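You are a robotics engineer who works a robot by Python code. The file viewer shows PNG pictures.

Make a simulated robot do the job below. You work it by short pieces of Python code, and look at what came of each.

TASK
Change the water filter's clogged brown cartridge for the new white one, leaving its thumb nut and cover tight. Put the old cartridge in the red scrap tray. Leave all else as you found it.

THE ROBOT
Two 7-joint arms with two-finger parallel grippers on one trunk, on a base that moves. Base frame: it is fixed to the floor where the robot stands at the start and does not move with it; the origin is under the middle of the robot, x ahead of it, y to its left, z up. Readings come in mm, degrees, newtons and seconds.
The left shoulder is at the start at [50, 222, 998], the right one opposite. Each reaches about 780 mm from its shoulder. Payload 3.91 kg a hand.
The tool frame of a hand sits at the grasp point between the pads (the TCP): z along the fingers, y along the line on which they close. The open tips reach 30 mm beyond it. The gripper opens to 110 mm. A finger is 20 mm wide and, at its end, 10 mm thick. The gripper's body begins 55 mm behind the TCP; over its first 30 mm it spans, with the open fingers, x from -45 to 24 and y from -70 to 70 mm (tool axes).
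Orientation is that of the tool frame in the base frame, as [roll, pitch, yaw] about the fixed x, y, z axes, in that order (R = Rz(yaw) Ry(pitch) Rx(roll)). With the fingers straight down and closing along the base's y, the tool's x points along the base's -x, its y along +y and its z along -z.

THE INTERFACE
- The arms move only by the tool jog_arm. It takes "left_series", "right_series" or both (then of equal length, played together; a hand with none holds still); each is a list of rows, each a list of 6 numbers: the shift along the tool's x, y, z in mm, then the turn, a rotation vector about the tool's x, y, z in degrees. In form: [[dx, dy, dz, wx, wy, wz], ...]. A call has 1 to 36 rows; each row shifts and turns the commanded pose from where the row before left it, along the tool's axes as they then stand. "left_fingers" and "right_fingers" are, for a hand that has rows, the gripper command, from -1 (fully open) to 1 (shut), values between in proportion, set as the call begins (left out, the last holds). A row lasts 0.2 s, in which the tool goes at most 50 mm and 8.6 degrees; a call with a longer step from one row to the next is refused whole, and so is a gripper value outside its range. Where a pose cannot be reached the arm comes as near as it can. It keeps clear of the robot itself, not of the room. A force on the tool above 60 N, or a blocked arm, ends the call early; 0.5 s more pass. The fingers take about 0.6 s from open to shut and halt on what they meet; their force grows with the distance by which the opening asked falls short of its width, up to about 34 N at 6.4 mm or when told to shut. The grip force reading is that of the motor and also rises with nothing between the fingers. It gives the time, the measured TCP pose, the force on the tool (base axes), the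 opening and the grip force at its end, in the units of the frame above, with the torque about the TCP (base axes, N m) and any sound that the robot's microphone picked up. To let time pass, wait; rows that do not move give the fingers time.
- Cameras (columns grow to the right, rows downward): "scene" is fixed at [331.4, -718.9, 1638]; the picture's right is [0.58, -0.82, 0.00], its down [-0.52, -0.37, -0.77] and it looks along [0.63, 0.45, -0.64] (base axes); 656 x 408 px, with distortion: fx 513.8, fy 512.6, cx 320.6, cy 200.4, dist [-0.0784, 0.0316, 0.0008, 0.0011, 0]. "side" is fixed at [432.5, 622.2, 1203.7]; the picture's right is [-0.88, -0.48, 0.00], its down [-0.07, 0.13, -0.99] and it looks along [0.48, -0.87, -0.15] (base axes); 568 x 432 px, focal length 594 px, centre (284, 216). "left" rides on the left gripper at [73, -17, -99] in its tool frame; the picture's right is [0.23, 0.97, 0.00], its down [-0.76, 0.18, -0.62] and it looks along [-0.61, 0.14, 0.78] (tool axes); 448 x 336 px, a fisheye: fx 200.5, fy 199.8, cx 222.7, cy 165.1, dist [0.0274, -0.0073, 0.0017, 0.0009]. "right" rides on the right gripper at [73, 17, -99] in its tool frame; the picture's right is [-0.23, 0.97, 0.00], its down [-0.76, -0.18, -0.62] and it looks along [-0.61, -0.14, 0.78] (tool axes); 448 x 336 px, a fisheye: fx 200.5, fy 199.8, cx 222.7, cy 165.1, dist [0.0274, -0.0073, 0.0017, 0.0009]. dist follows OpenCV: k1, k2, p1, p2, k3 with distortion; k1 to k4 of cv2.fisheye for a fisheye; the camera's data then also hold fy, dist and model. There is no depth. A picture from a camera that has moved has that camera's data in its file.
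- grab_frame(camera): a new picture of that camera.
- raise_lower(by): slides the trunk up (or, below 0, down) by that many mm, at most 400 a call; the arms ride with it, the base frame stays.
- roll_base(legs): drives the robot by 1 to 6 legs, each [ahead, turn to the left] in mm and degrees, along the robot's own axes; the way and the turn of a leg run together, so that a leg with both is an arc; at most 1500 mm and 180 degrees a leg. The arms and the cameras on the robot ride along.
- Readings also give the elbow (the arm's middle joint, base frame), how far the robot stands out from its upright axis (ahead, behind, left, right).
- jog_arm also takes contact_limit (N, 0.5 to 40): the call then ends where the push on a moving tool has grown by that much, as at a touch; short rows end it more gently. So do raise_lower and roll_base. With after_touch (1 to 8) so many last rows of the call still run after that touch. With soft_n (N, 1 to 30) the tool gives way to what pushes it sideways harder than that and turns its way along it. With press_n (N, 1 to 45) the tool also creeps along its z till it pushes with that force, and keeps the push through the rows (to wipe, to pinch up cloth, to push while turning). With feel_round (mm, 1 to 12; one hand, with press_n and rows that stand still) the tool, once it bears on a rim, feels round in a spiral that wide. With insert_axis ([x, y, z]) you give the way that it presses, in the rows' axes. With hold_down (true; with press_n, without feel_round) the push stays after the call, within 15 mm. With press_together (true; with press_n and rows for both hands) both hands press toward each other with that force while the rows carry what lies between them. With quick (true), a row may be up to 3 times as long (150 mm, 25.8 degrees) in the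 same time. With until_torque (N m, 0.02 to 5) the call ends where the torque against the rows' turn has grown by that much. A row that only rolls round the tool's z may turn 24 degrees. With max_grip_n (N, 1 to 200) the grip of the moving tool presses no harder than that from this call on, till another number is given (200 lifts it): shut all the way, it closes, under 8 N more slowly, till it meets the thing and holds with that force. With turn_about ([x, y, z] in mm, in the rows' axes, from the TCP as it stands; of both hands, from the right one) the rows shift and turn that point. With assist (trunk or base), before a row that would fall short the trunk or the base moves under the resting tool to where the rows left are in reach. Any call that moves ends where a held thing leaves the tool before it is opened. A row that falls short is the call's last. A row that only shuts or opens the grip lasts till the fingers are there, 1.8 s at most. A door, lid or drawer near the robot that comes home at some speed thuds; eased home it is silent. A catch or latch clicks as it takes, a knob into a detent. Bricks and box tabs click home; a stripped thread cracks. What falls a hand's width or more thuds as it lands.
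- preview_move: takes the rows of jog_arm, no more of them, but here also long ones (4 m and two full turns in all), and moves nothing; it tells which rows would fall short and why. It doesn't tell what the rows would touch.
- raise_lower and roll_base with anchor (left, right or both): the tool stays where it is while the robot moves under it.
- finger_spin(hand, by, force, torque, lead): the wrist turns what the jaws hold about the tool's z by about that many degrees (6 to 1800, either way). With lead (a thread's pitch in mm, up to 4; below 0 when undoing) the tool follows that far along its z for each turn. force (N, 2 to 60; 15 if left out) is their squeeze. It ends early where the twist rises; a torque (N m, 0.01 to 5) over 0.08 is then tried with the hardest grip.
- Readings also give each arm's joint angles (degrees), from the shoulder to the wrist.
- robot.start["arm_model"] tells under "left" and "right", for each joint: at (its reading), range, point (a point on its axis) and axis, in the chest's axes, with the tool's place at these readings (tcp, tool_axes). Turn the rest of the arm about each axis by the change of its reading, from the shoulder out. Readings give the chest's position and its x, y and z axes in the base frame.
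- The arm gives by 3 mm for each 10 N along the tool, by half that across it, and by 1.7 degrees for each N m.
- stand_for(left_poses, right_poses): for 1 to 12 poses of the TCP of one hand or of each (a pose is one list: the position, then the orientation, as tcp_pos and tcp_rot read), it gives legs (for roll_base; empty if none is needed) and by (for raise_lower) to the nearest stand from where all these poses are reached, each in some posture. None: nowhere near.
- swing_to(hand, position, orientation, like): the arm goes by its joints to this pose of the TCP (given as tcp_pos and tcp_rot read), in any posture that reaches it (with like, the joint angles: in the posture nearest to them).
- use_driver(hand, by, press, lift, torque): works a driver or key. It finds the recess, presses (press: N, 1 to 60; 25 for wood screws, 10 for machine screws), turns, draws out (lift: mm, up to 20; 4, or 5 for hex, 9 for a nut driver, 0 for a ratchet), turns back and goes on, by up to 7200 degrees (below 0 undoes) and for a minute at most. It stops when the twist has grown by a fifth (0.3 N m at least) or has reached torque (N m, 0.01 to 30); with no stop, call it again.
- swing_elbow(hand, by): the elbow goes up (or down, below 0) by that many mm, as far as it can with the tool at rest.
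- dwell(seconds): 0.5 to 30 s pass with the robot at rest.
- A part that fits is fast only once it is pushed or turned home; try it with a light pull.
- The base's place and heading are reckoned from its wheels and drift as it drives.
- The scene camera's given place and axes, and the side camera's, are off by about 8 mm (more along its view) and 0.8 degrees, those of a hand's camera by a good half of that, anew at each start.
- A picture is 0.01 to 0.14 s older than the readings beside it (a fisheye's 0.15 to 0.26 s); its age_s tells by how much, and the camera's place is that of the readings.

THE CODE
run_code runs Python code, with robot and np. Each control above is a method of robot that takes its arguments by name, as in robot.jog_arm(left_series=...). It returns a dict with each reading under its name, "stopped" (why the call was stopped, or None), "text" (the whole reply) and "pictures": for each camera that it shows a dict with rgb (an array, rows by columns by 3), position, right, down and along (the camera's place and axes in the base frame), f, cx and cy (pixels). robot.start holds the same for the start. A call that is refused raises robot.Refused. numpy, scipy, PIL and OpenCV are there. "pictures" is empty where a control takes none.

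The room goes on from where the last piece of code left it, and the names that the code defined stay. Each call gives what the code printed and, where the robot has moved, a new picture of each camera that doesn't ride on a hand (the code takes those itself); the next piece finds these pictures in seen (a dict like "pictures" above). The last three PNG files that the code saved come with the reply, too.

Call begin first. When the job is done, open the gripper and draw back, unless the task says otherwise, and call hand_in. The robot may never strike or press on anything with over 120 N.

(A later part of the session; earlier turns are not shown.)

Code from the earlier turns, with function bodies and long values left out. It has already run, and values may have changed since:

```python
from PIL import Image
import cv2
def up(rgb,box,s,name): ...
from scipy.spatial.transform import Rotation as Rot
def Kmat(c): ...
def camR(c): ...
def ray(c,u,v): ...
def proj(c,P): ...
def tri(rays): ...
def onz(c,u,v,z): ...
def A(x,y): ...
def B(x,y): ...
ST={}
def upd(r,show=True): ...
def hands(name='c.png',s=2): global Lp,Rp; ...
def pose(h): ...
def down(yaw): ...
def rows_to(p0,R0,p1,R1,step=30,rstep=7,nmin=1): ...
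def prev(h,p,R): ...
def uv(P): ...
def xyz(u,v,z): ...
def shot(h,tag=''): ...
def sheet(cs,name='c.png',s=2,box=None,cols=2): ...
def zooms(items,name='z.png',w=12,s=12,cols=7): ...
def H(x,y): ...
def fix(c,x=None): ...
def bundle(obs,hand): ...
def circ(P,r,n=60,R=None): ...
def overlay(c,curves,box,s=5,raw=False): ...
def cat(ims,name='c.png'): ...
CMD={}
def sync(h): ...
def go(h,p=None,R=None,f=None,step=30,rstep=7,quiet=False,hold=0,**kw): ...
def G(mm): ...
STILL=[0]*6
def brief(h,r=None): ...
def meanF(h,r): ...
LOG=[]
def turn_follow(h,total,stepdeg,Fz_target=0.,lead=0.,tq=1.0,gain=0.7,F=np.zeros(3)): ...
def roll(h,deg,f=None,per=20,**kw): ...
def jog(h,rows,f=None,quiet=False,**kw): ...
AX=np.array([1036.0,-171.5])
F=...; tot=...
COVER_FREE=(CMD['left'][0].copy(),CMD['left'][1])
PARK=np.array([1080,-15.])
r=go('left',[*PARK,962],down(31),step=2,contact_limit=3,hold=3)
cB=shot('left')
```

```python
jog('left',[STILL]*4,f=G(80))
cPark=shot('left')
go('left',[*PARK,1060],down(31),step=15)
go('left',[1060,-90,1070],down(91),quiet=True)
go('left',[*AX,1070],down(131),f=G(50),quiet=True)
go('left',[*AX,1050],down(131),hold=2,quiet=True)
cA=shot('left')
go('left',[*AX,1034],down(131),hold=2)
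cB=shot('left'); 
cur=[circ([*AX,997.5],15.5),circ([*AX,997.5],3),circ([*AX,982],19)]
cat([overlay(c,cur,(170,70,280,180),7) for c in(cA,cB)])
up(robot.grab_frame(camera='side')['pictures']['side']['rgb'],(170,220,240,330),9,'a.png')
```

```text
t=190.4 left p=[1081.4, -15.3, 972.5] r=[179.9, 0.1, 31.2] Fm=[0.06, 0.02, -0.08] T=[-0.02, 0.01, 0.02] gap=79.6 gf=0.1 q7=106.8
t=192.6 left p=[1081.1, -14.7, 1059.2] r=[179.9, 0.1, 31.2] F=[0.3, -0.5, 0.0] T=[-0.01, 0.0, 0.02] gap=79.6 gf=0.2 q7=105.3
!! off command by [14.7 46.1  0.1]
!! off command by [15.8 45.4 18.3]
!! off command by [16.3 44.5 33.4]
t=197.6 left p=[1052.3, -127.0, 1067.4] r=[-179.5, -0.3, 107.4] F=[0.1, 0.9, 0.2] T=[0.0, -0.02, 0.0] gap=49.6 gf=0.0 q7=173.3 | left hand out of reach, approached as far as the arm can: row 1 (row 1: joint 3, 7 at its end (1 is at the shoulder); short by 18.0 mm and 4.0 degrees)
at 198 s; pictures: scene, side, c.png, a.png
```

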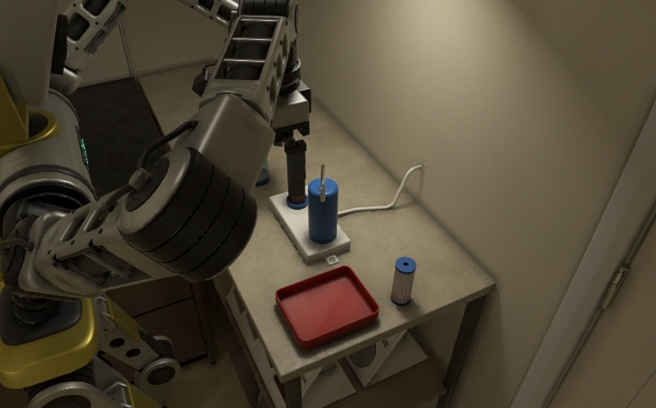

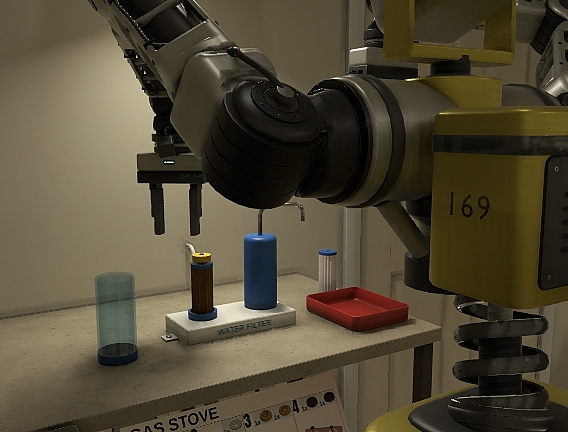

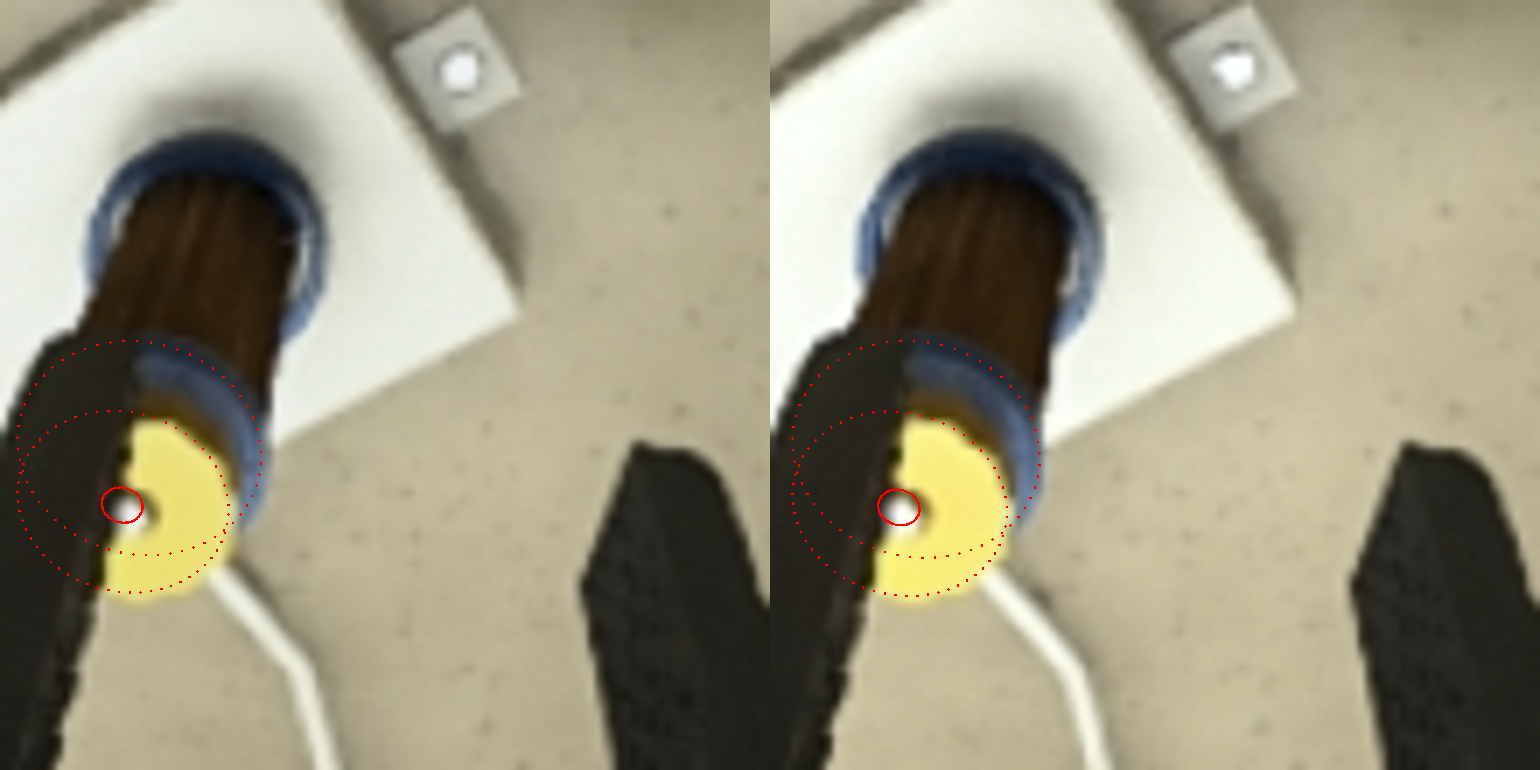

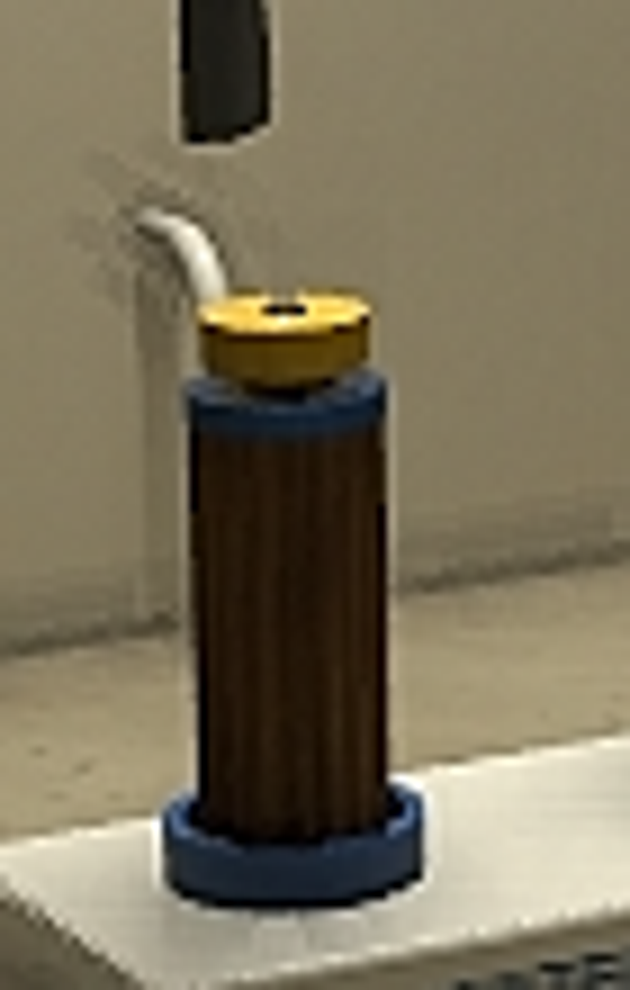

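```python
print(ST['left_joint angles'],ST['left_elbow'])
sync('left')
jog('left',[[0,0,-10,0,0,8]]*2+[STILL]*2)
sync('left')
roll('left',150)
print(ST['left_joint angles'],ST['left_elbow'])
roll('left',150)
print(ST['left_joint angles'],ST['left_elbow'])
```

```text
[132.4, 12.4, -145.8, 85.4, -36.9, 62.0, 173.3] [935.9, 103.6, 1381.2]
t=199.0 left p=[1051.7, -126.1, 1087.5] r=[-179.0, -0.2, 91.4] Fm=[0.06, 0.19, 0.0] T=[-0.02, 0.01, -0.04] gap=49.6 gf=0.1 q7=159.7
t=201.0 left p=[1051.0, -124.5, 1086.9] r=[179.3, 0.7, -58.6] F=[0.4, 0.1, -0.3] T=[0.02, -0.02, 0.01] gap=49.6 gf=0.1 q7=21.9
[114.6, 27.6, -111.6, 84.6, -66.3, 83.5, 21.9] [988.8, 155.1, 1304.2]
t=202.9 left p=[1050.7, -124.8, 1087.4] r=[-179.8, -0.8, 151.5] F=[0.1, -0.5, -0.6] T=[0.04, 0.01, 0.01] gap=49.6 gf=0.0 q7=-125.3
[106.5, 29.5, -99.0, 84.7, -74.9, 90.9, -125.3] [999.3, 155.7, 1266.3]
at 203 s; pictures: scene, side
```

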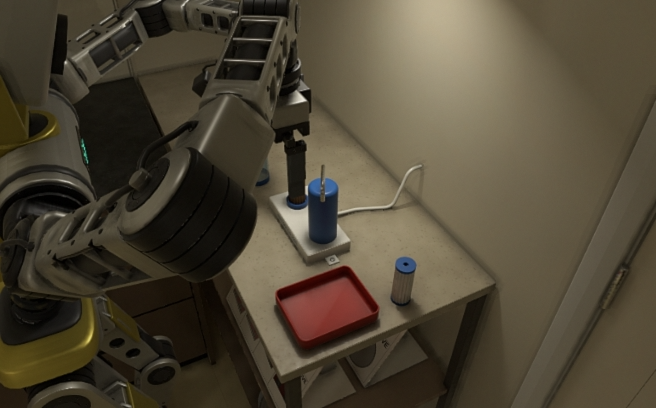

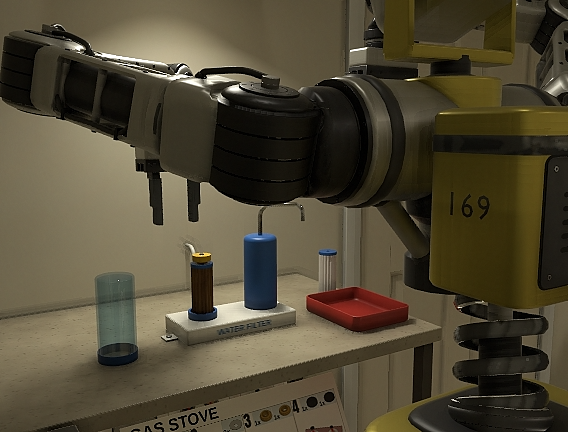

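```python
_jog=jog
def jog(h,rows,f=None,quiet=False,**kw):
    r=_jog(h,rows,f,quiet,**kw)
    if 'out of reach' in r['text']:
        if quiet: brief(h,r)
        sync(h); raise RuntimeError('out of reach')
    return r
go('left',[*AX,1085],down(141))
go('left',[*AX,1065],down(141))
go('left',[*AX,1050],down(141),hold=2)
cA=shot('left')
go('left',[*AX,1034],down(141),hold=2)
cB=shot('left'); 
cur=[circ([*AX,997.5],15.5),circ([*AX,997.5],3),circ([*AX,982],19)]
cat([overlay(c,cur,(170,70,280,180),7) for c in(cA,cB)])
up(robot.grab_frame(camera='side')['pictures']['side']['rgb'],(170,220,240,330),9,'a.png')
```

```text
t=203.8 left p=[1036.4, -171.3, 1083.9] r=[-179.9, 0.0, 140.9] F=[-0.3, 0.8, 0.3] T=[-0.04, -0.02, 0.02] gap=49.6 gf=0.1 q7=-133.1
t=204.5 left p=[1036.4, -170.6, 1062.9] r=[-179.9, 0.0, 141.0] F=[-0.5, -0.6, -0.3] T=[0.0, -0.02, 0.0] gap=49.6 gf=0.0 q7=-132.5
t=205.2 left p=[1036.3, -171.8, 1049.7] r=[-179.9, 0.0, 141.0] Fm=[0.54, -0.06, -0.39] T=[0.01, -0.04, 0.0] gap=49.6 gf=0.0 q7=-132.3
t=206.4 left p=[1037.7, -171.9, 1034.9] r=[-179.8, 0.1, 141.1] Fm=[-0.08, 0.25, -0.43] T=[0.0, 0.0, -0.01] gap=49.6 gf=0.1 q7=-132.1
at 207 s; pictures: scene, side, c.png, a.png
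```

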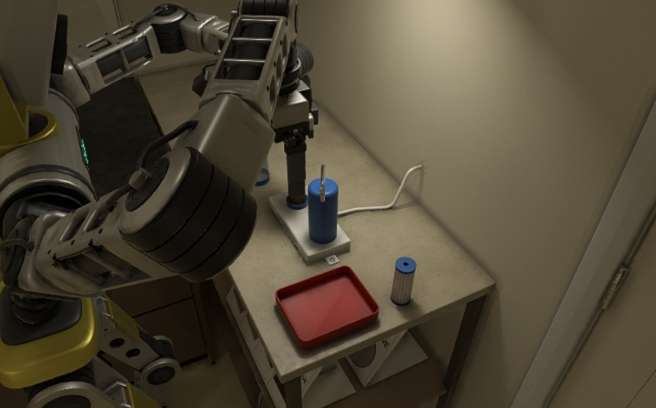

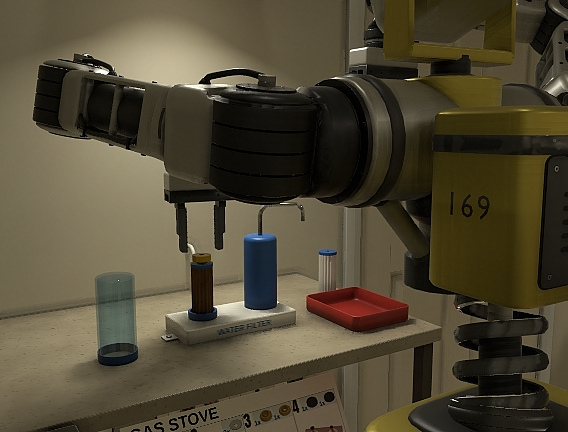

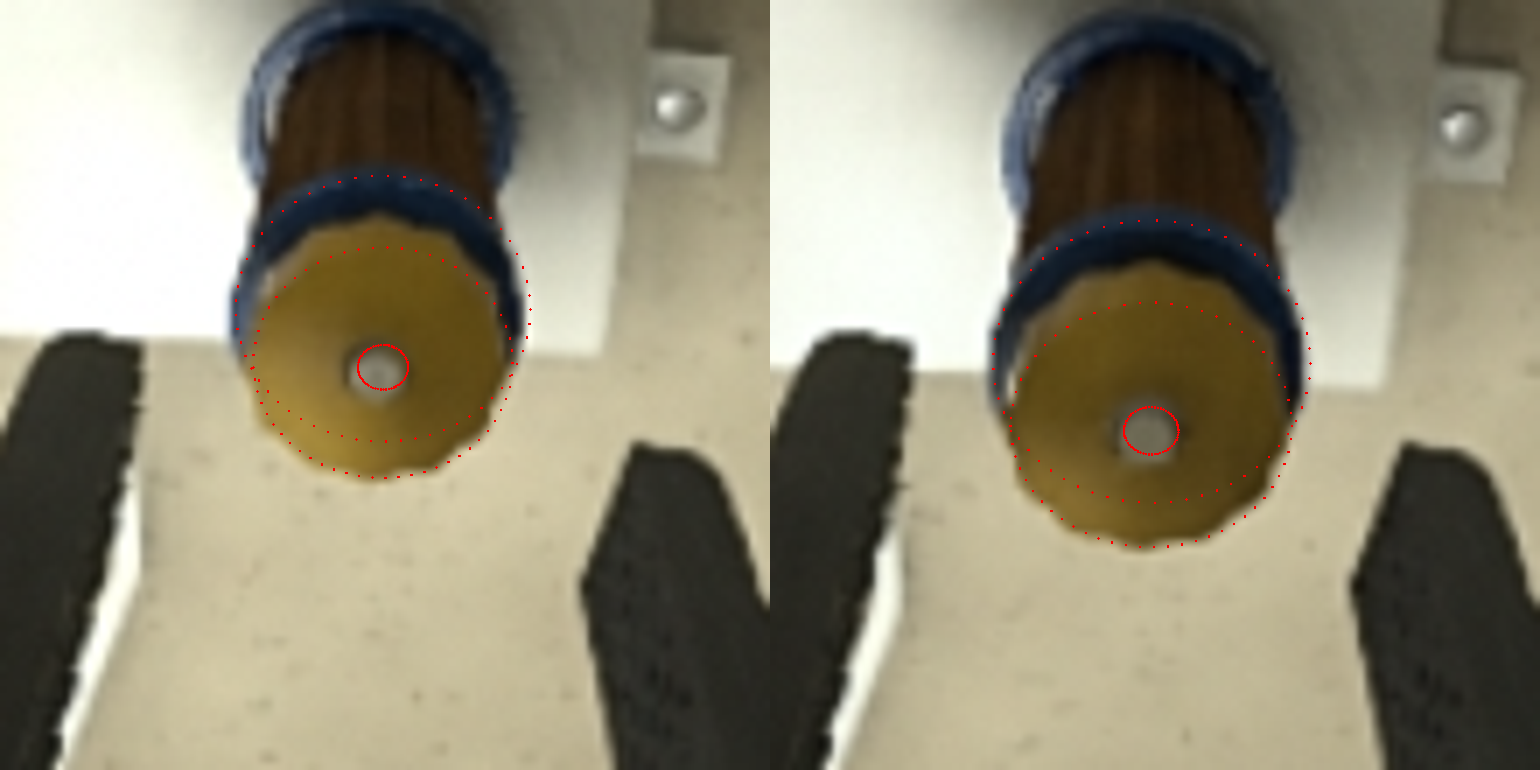

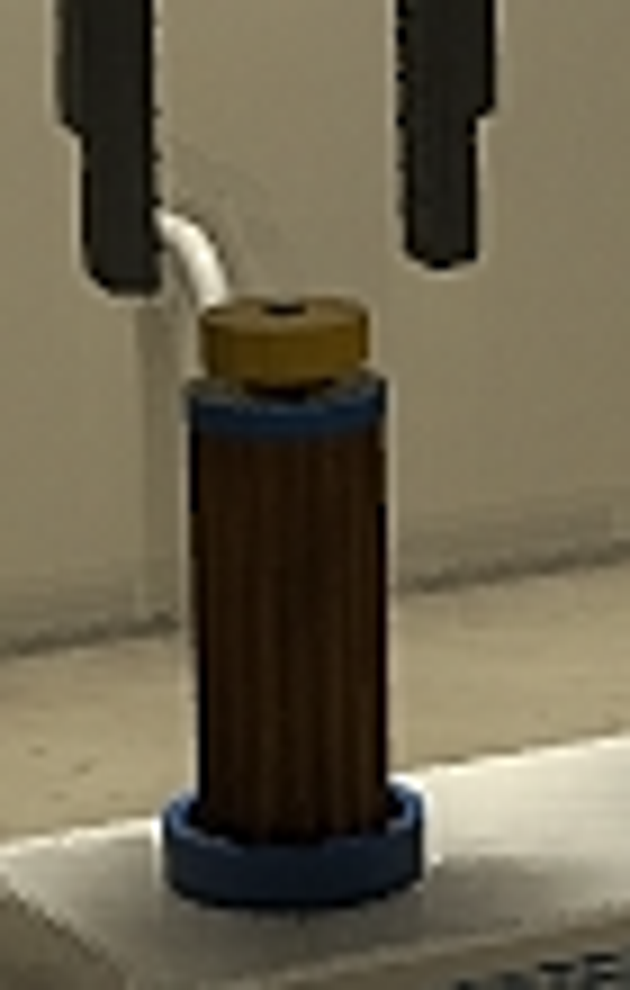

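```python
def topview(c,ctr,z,half=22,res=0.1):
    n=int(2*half/res); g=(np.arange(n)+0.5)*res-half
    X,Yy=np.meshgrid(ctr[0]+g,ctr[1]-g); P=np.c_[X.ravel(),Yy.ravel(),np.full(n*n,z)]
    q=proj(fix(c),P).astype(np.float32).reshape(n,n,2)
    return cv2.remap(np.ascontiguousarray(c['rgb']),q[...,0],q[...,1],cv2.INTER_CUBIC)
def polar_r(c,ctr,z,score,r0=11,r1=20,angs=np.arange(0,360,2.)):
    rs=np.arange(r0,r1,0.05); out=[]
    for a in np.radians(angs):
        P=np.c_[ctr[0]+rs*np.cos(a),ctr[1]+rs*np.sin(a),np.full(len(rs),z)]
        q=proj(fix(c),P).astype(np.float32)
        v=cv2.remap(np.ascontiguousarray(c['rgb']).astype(np.float32),q[None,:,0],q[None,:,1],cv2.INTER_CUBIC)[0]
        s=score(v); g=np.gradient(s); out.append(rs[np.argmax(g)])
    return angs,np.array(out)
for c in(cA,cB):
    a,r=polar_r(c,AX,997.5,lambda v:v[:,2],angs=np.arange(321-75,321+75,1.))
    t=np.radians(a); M=np.c_[np.ones_like(t),np.cos(t),np.sin(t),np.cos(12*t),np.sin(12*t)]
    k=np.linalg.lstsq(M,r,rcond=None)[0]; print(k.round(2).tolist(),'lobe at',np.degrees(np.arctan2(k[4],k[3]))/12)
Image.fromarray(np.hstack([topview(c,AX,997.5,res=0.06) for c in(cA,cB)])).save('c.png')
```

```text
[15.57, -0.33, -0.82, 0.34, -0.04] lobe at -0.5277631765122373
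[15.36, -0.25, -0.67, 0.37, -0.09] lobe at -1.15933572435451
at 207 s; pictures: c.png
```

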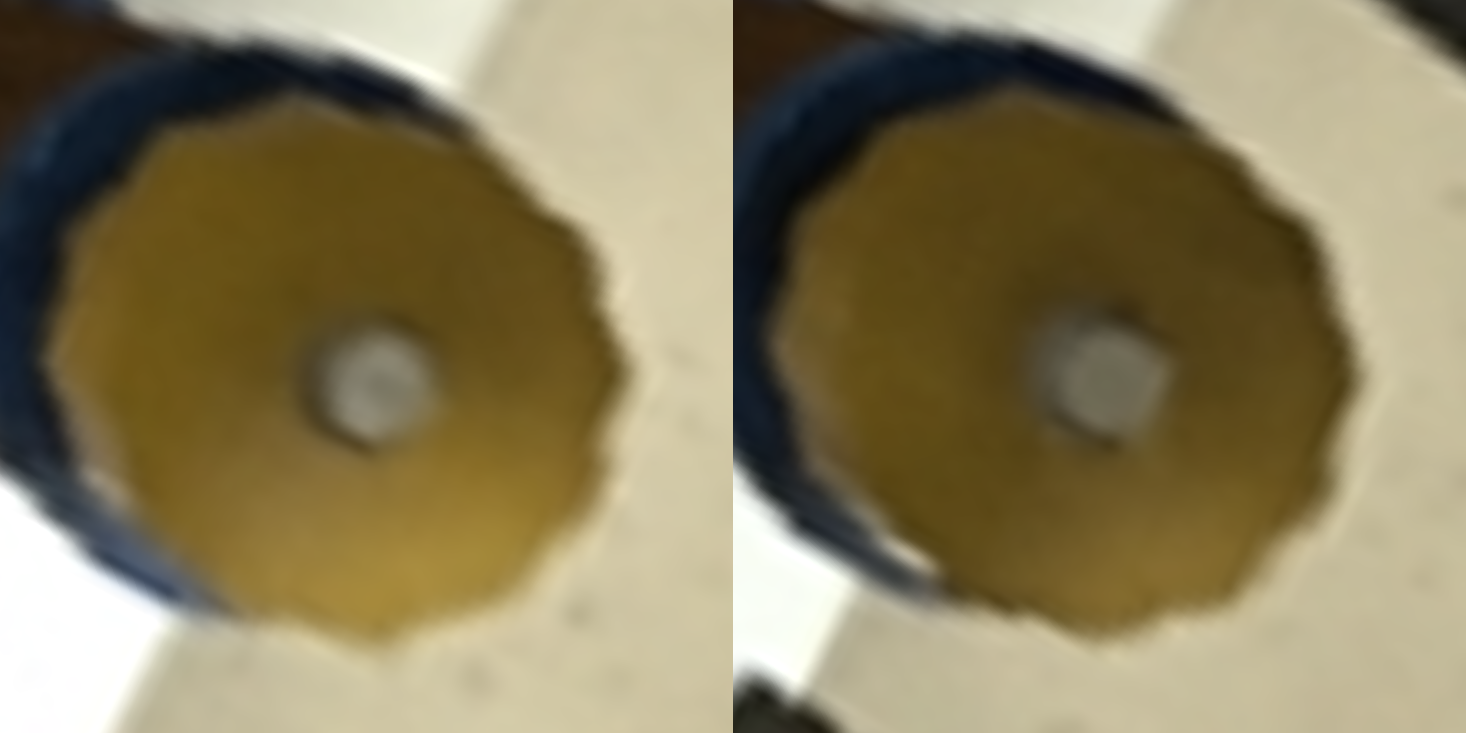

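```python
AX=np.array([1036.0,-171.8])
r=go('left',[*AX,1015.5],down(134),step=4,contact_limit=4,hold=3)
cA=shot('left')
sd=robot.grab_frame(camera='side')['pictures']['side']
r=jog('left',[STILL]*6,f=1,max_grip_n=10)
cB=shot('left')
cat([overlay(c,cur,(170,90,280,200),7) for c in(cA,cB)])
sd2=robot.grab_frame(camera='side')['pictures']['side']
up(np.hstack([sd['rgb'][220:300,170:240],sd2['rgb'][220:300,170:240]]),(0,0,140,80),10,'a.png')
```

```text
t=208.7 left p=[1036.0, -173.7, 1015.9] r=[-179.8, 0.1, 134.4] Fm=[0.04, 0.33, -0.08] T=[0.01, -0.01, 0.02] gap=49.6 gf=0.1 q7=-138.4
t=212.2 left p=[1036.8, -172.0, 1014.8] r=[-180.0, 0.2, 134.0] Fm=[0.9, 0.93, 0.25] T=[0.0, -0.02, -0.05] gap=30.1 gf=9.4 q7=-138.8
at 213 s; pictures: scene, side, c.png, a.png
```

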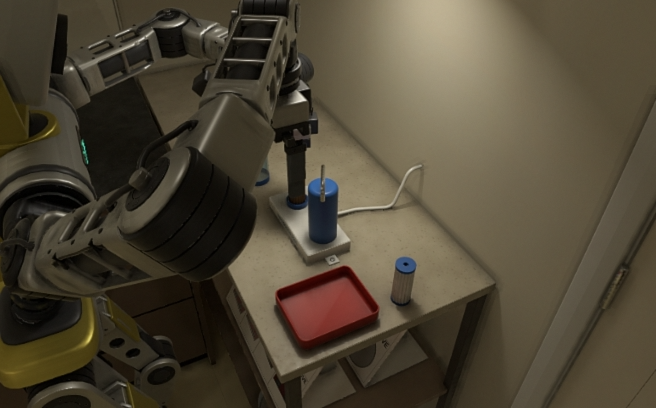

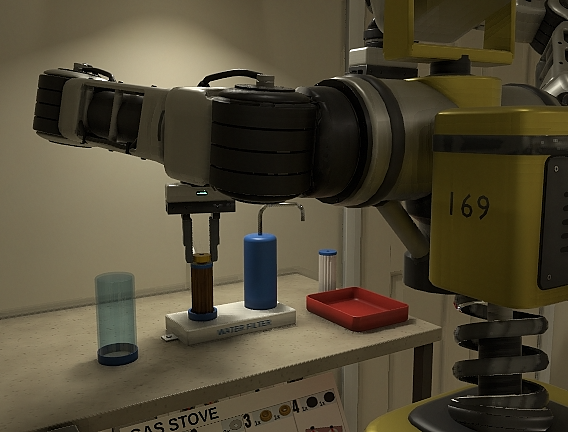

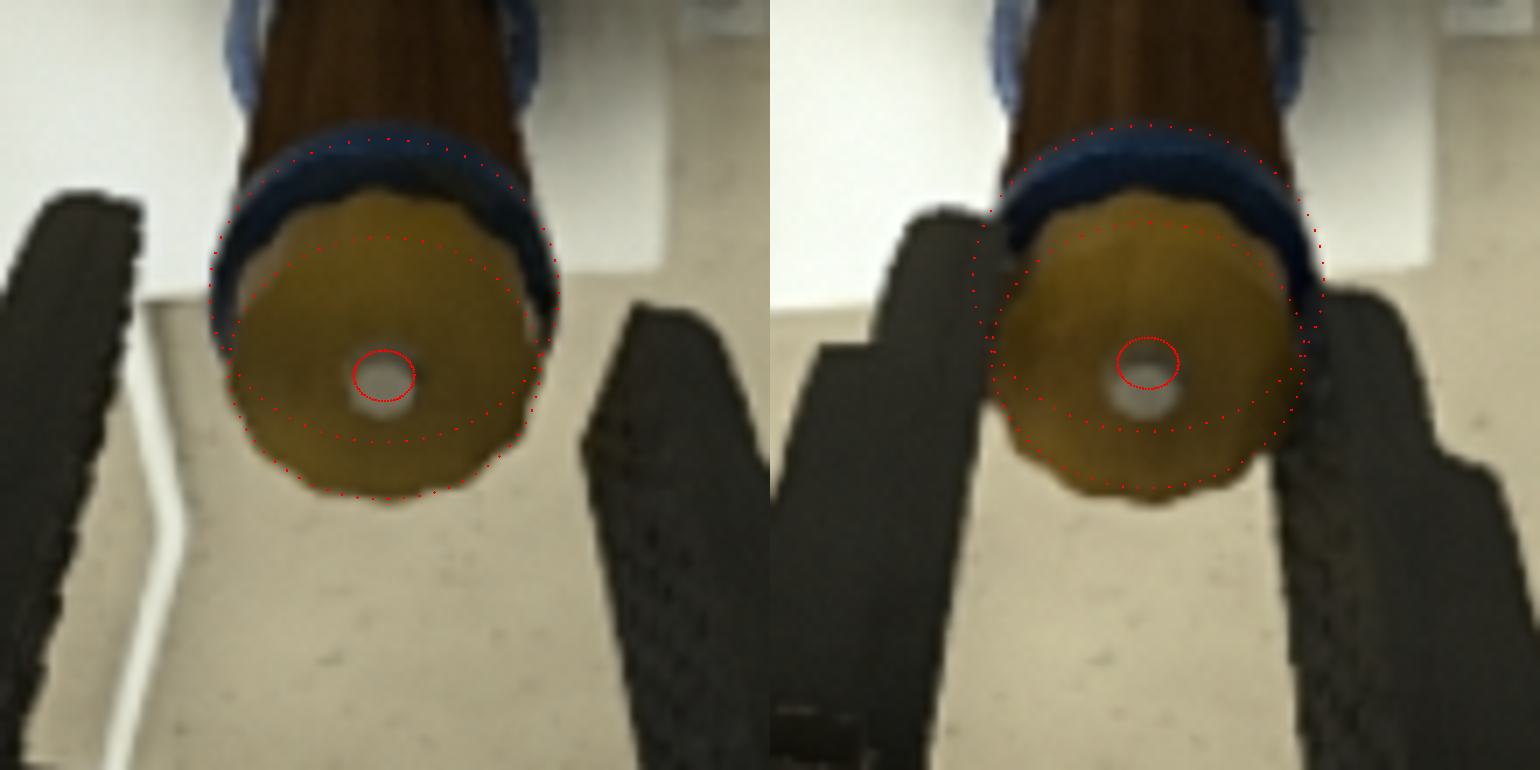

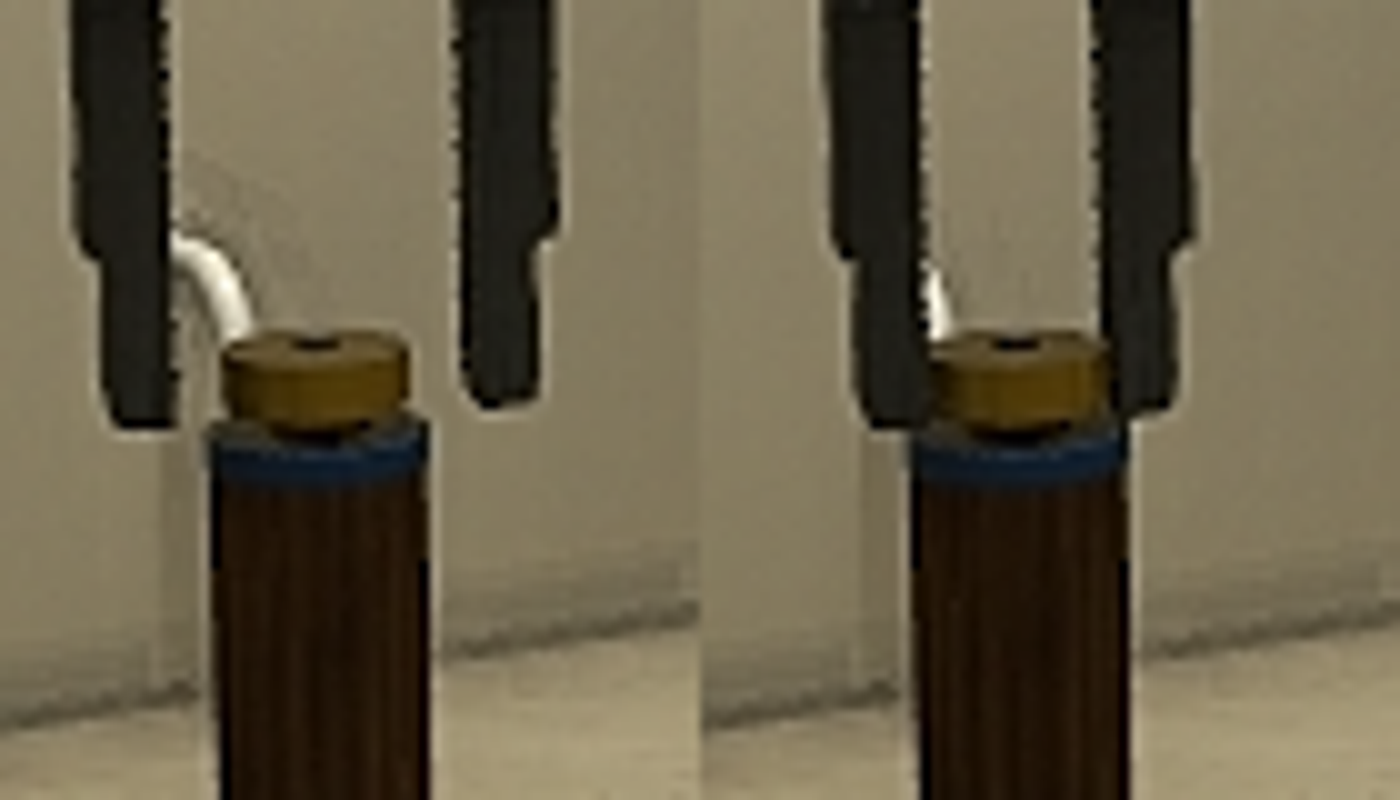

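```python
cNut0=cB
r=jog('left',[STILL]*3,f=1,max_grip_n=200)
for i in range(6):
    r=jog('left',[[0,0,0,0,0,-2.5]]*2+[STILL]*3,until_torque=1.0)
    if r['stopped']: raise RuntimeError
F=meanF('left',r); LOG=[]
F=turn_follow('left',-240,30,Fz_target=-2,lead=1.5,F=F); ntot=270
cB=shot('left')
cat([overlay(c,cur,(170,90,280,200),7) for c in(cNut0,cB)])
sd2=robot.grab_frame(camera='side')['pictures']['side']
up(np.hstack([sd['rgb'][220:300,170:240],sd2['rgb'][220:300,170:240]]),(0,0,140,80),10,'a.png')
```

```text
t=213.4 left p=[1036.8, -172.0, 1014.8] r=[-180.0, 0.2, 134.0] Fm=[1.96, 1.83, 0.08] T=[-0.11, 0.03, -0.03] gap=29.4 gf=32.7 q7=-138.8
t=214.5 left p=[1036.8, -171.9, 1014.8] r=[-179.9, 0.3, 138.9] Fm=[2.44, 1.81, 0.13] T=[0.02, 0.01, -0.05] gap=29.4 gf=33.3 q7=-134.0
t=215.6 left p=[1036.9, -171.8, 1014.8] r=[-179.8, 0.4, 144.0] Fm=[2.58, 1.65, 0.65] T=[-0.16, 0.02, -0.11] gap=29.4 gf=33.0 q7=-128.7
t=216.7 left p=[1036.8, -171.9, 1014.8] r=[-180.0, 0.4, 148.8] Fm=[2.2, 2.2, 0.06] T=[-0.06, 0.03, -0.08] gap=29.4 gf=33.5 q7=-123.9
t=217.8 left p=[1036.8, -171.8, 1014.8] r=[180.0, 0.4, 154.1] Fm=[2.4, 2.41, 0.5] T=[0.0, -0.01, -0.07] gap=29.3 gf=33.1 q7=-118.7
t=218.9 left p=[1036.8, -171.8, 1014.8] r=[-180.0, 0.3, 159.0] Fm=[1.16, 4.3, 0.18] T=[-0.1, -0.01, -0.06] gap=29.4 gf=32.6 q7=-113.9
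t=220.0 left p=[1036.8, -171.7, 1014.8] r=[180.0, 0.2, 164.1] Fm=[1.03, 4.33, -0.06] T=[-0.03, -0.03, -0.03] gap=29.4 gf=32.5 q7=-108.8
t=221.7 left p=[1036.6, -171.6, 1014.8] r=[179.6, 0.2, -166.0] Fm=[-0.55, 2.82, 0.17] T=[0.0, -0.04, -0.04] gap=29.1 gf=31.2 q7=-79.1
t=223.4 left p=[1036.7, -172.5, 1015.7] r=[179.7, 0.1, -135.6] Fm=[1.9, 1.29, -0.18] T=[0.23, 0.18, 0.0] gap=29.1 gf=31.2 q7=-49.1
t=225.1 left p=[1036.7, -172.4, 1015.8] r=[179.6, -0.2, -105.7] Fm=[-0.01, 2.97, -0.23] T=[0.15, 0.15, -0.05] gap=29.1 gf=31.1 q7=-19.6
t=226.8 left p=[1036.4, -172.4, 1016.0] r=[179.9, 0.0, -75.7] Fm=[-1.33, 2.15, -2.73] T=[-0.05, 0.27, -0.05] gap=29.1 gf=31.1 q7=10.2
t=229.0 left p=[1036.2, -172.4, 1016.1] r=[-180.0, -0.1, -45.7] Fm=[-0.78, 0.53, -0.73] T=[-0.08, 0.02, 0.03] gap=29.1 gf=30.7 q7=39.9
t=230.7 left p=[1035.3, -171.9, 1016.0] r=[179.8, -0.1, -15.7] Fm=[-1.3, 0.49, -5.77] T=[-0.05, 0.05, 0.03] gap=29.1 gf=31.2 q7=69.4
t=232.4 left p=[1035.3, -172.0, 1016.1] r=[179.8, -0.1, 14.1] Fm=[0.06, -1.26, -3.9] T=[-0.01, -0.01, -0.03] gap=29.1 gf=31.9 q7=98.9
t=234.1 left p=[1035.4, -172.1, 1016.2] r=[179.7, 0.0, 44.1] Fm=[-2.23, -1.65, -4.23] T=[-0.2, -0.22, 0.0] gap=29.1 gf=31.6 q7=127.5
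at 235 s; pictures: scene, side, c.png, a.png
```

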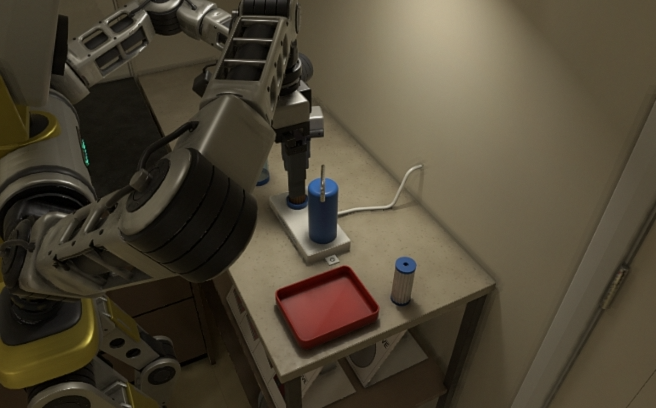

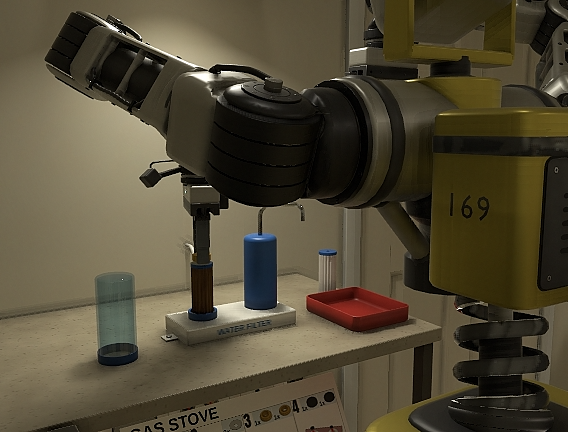

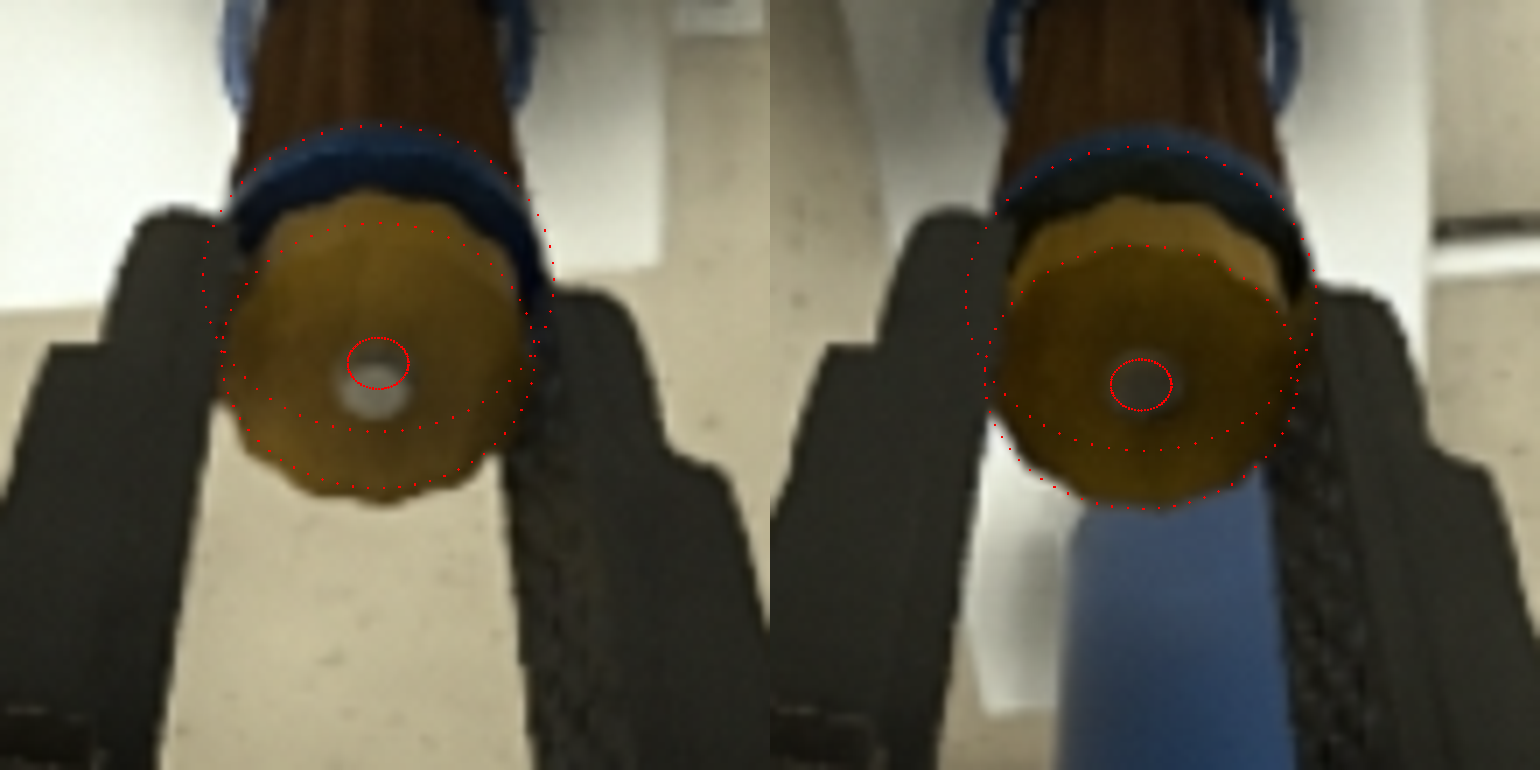

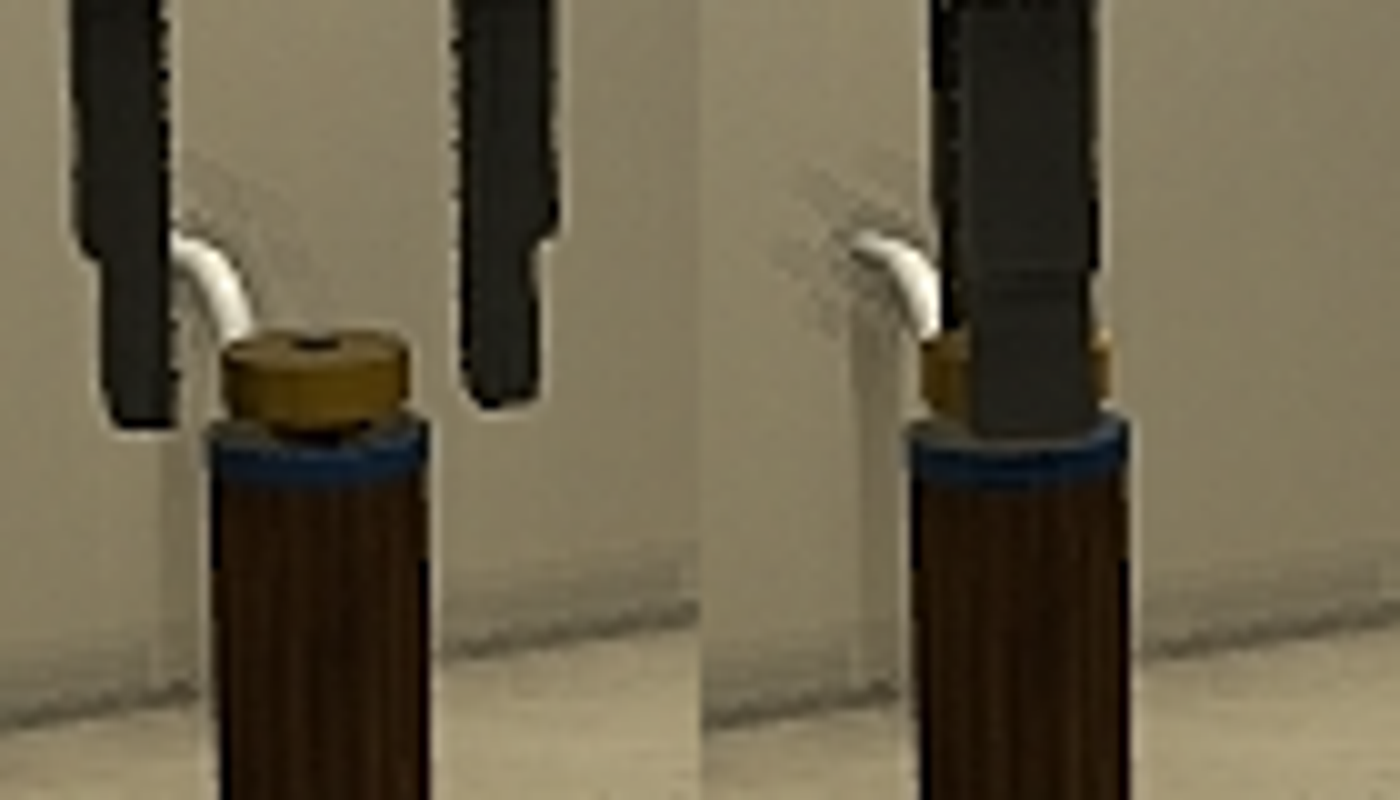

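```python
def nut_stroke():
    global ntot,F
    z=1015.5+ntot/360*1.5
    jog('left',[[0,0,1.0,0,0,0]]+[STILL],quiet=True)
    jog('left',[STILL]*3,f=G(44),quiet=True)
    go('left',[*AX,z],down(44),quiet=True)
    roll('left',270,quiet=True)
    go('left',[*AX,z],down(134),hold=1,quiet=True)
    jog('left',[STILL]*4,f=1,max_grip_n=10,quiet=True)
    r=jog('left',[STILL]*3,f=1,max_grip_n=25)
    F=meanF('left',r); low=0
    for i in range(9):
        F=turn_follow('left',-30,30,Fz_target=-3.5,lead=1.5,F=F); ntot+=30
        low=low+1 if F[2]>-1.2 else 0
        if low>=3: return True
    return False
for k in range(2):
    fr=nut_stroke(); print('total',ntot,fr)
    if fr: break
cB=shot('left')
cat([overlay(c,cur,(170,90,280,200),7) for c in(cNut0,cB)])
sd2=robot.grab_frame(camera='side')['pictures']['side']
up(np.hstack([sd['rgb'][220:300,170:240],sd2['rgb'][220:300,170:240]]),(0,0,140,80),10,'a.png')
```

```text
t=243.8 left p=[1036.6, -171.7, 1015.9] r=[180.0, 0.0, 134.0] Fm=[2.1, 1.65, 0.22] T=[-0.03, 0.05, -0.04] gap=28.6 gf=23.4 q7=-138.6
t=245.5 left p=[1036.8, -171.4, 1016.0] r=[-179.8, 0.0, 164.2] Fm=[-0.64, 0.55, -3.66] T=[0.04, 0.1, 0.05] gap=28.6 gf=22.9 q7=-108.6
t=247.2 left p=[1037.2, -171.7, 1015.9] r=[-179.9, 0.0, -165.8] Fm=[1.08, 1.72, -3.14] T=[0.07, -0.05, 0.0] gap=28.6 gf=22.4 q7=-78.5
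t=248.9 left p=[1037.1, -171.5, 1016.0] r=[-179.9, 0.1, -136.0] Fm=[-1.05, 0.47, -3.57] T=[0.01, 0.01, 0.04] gap=28.6 gf=23.0 q7=-48.8
t=250.6 left p=[1036.9, -171.5, 1016.1] r=[-179.9, 0.1, -105.9] Fm=[-1.32, 0.97, -3.96] T=[0.02, 0.02, 0.02] gap=28.6 gf=23.0 q7=-19.0
t=252.3 left p=[1036.8, -171.5, 1016.2] r=[179.8, 0.3, -75.9] Fm=[-1.99, 2.42, -3.11] T=[0.01, 0.03, -0.02] gap=28.6 gf=23.2 q7=10.4
t=254.0 left p=[1036.7, -171.9, 1017.5] r=[179.8, 0.2, -46.0] Fm=[-2.77, 2.46, -1.66] T=[0.02, -0.01, -0.03] gap=28.6 gf=22.2 q7=40.2
t=255.7 left p=[1036.6, -172.1, 1017.7] r=[179.9, 0.2, -16.1] Fm=[-0.85, 0.45, -2.09] T=[0.01, 0.03, -0.01] gap=28.6 gf=22.9 q7=69.5
t=257.4 left p=[1036.5, -172.3, 1017.8] r=[179.7, 0.1, 14.2] Fm=[-0.99, 0.13, -3.32] T=[-0.02, 0.05, 0.0] gap=28.6 gf=22.1 q7=99.4
t=259.1 left p=[1036.6, -172.4, 1017.9] r=[179.8, 0.1, 44.2] Fm=[-0.02, -1.84, -4.05] T=[-0.15, -0.17, 0.01] gap=28.6 gf=23.0 q7=128.6
total 540 False
t=267.5 left p=[1035.9, -172.0, 1017.5] r=[179.8, 0.1, 134.1] Fm=[-0.04, 0.1, 0.06] T=[0.03, -0.01, 0.01] gap=29.0 gf=22.5 q7=-138.4
t=269.2 left p=[1036.0, -172.1, 1017.6] r=[-179.9, 0.0, 164.2] Fm=[-1.68, 2.94, 0.2] T=[-0.26, -0.03, -0.03] gap=29.0 gf=22.8 q7=-108.6
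t=271.4 left p=[1035.9, -171.2, 1018.0] r=[-179.8, -0.1, -166.1] Fm=[-0.99, 0.41, -0.72] T=[-0.06, -0.04, 0.02] gap=29.0 gf=22.4 q7=-78.8
t=273.1 left p=[1035.9, -171.3, 1018.2] r=[-179.8, -0.2, -135.9] Fm=[0.28, 1.19, -6.03] T=[-0.04, -0.05, -0.01] gap=28.9 gf=22.4 q7=-48.9
t=274.8 left p=[1036.0, -171.3, 1018.3] r=[-180.0, 0.0, -105.9] Fm=[-1.2, 1.07, -3.51] T=[-0.04, -0.01, 0.02] gap=28.9 gf=21.9 q7=-19.2
t=276.5 left p=[1036.0, -171.3, 1018.4] r=[180.0, -0.1, -76.0] Fm=[-0.85, 0.26, -3.17] T=[0.0, 0.05, 0.03] gap=29.0 gf=23.1 q7=10.4
t=278.2 left p=[1036.2, -171.3, 1018.5] r=[179.8, -0.1, -45.9] Fm=[-0.31, 0.2, -3.1] T=[0.04, -0.01, 0.02] gap=28.7 gf=22.4 q7=40.1
t=279.9 left p=[1036.1, -171.7, 1018.6] r=[179.7, 0.1, -16.0] Fm=[0.21, 1.41, -5.74] T=[0.02, -0.03, 0.01] gap=28.9 gf=22.7 q7=69.9
t=281.6 left p=[1036.0, -171.7, 1018.7] r=[179.9, -0.1, 14.1] Fm=[-0.55, 1.31, -2.86] T=[0.01, 0.0, 0.01] gap=28.6 gf=22.5 q7=99.1
t=283.3 left p=[1036.0, -171.6, 1018.9] r=[180.0, 0.0, 44.2] Fm=[-0.91, 0.37, -3.26] T=[-0.03, -0.02, -0.01] gap=28.6 gf=22.4 q7=128.6
total 810 False
at 284 s; pictures: scene, side, c.png, a.png
```

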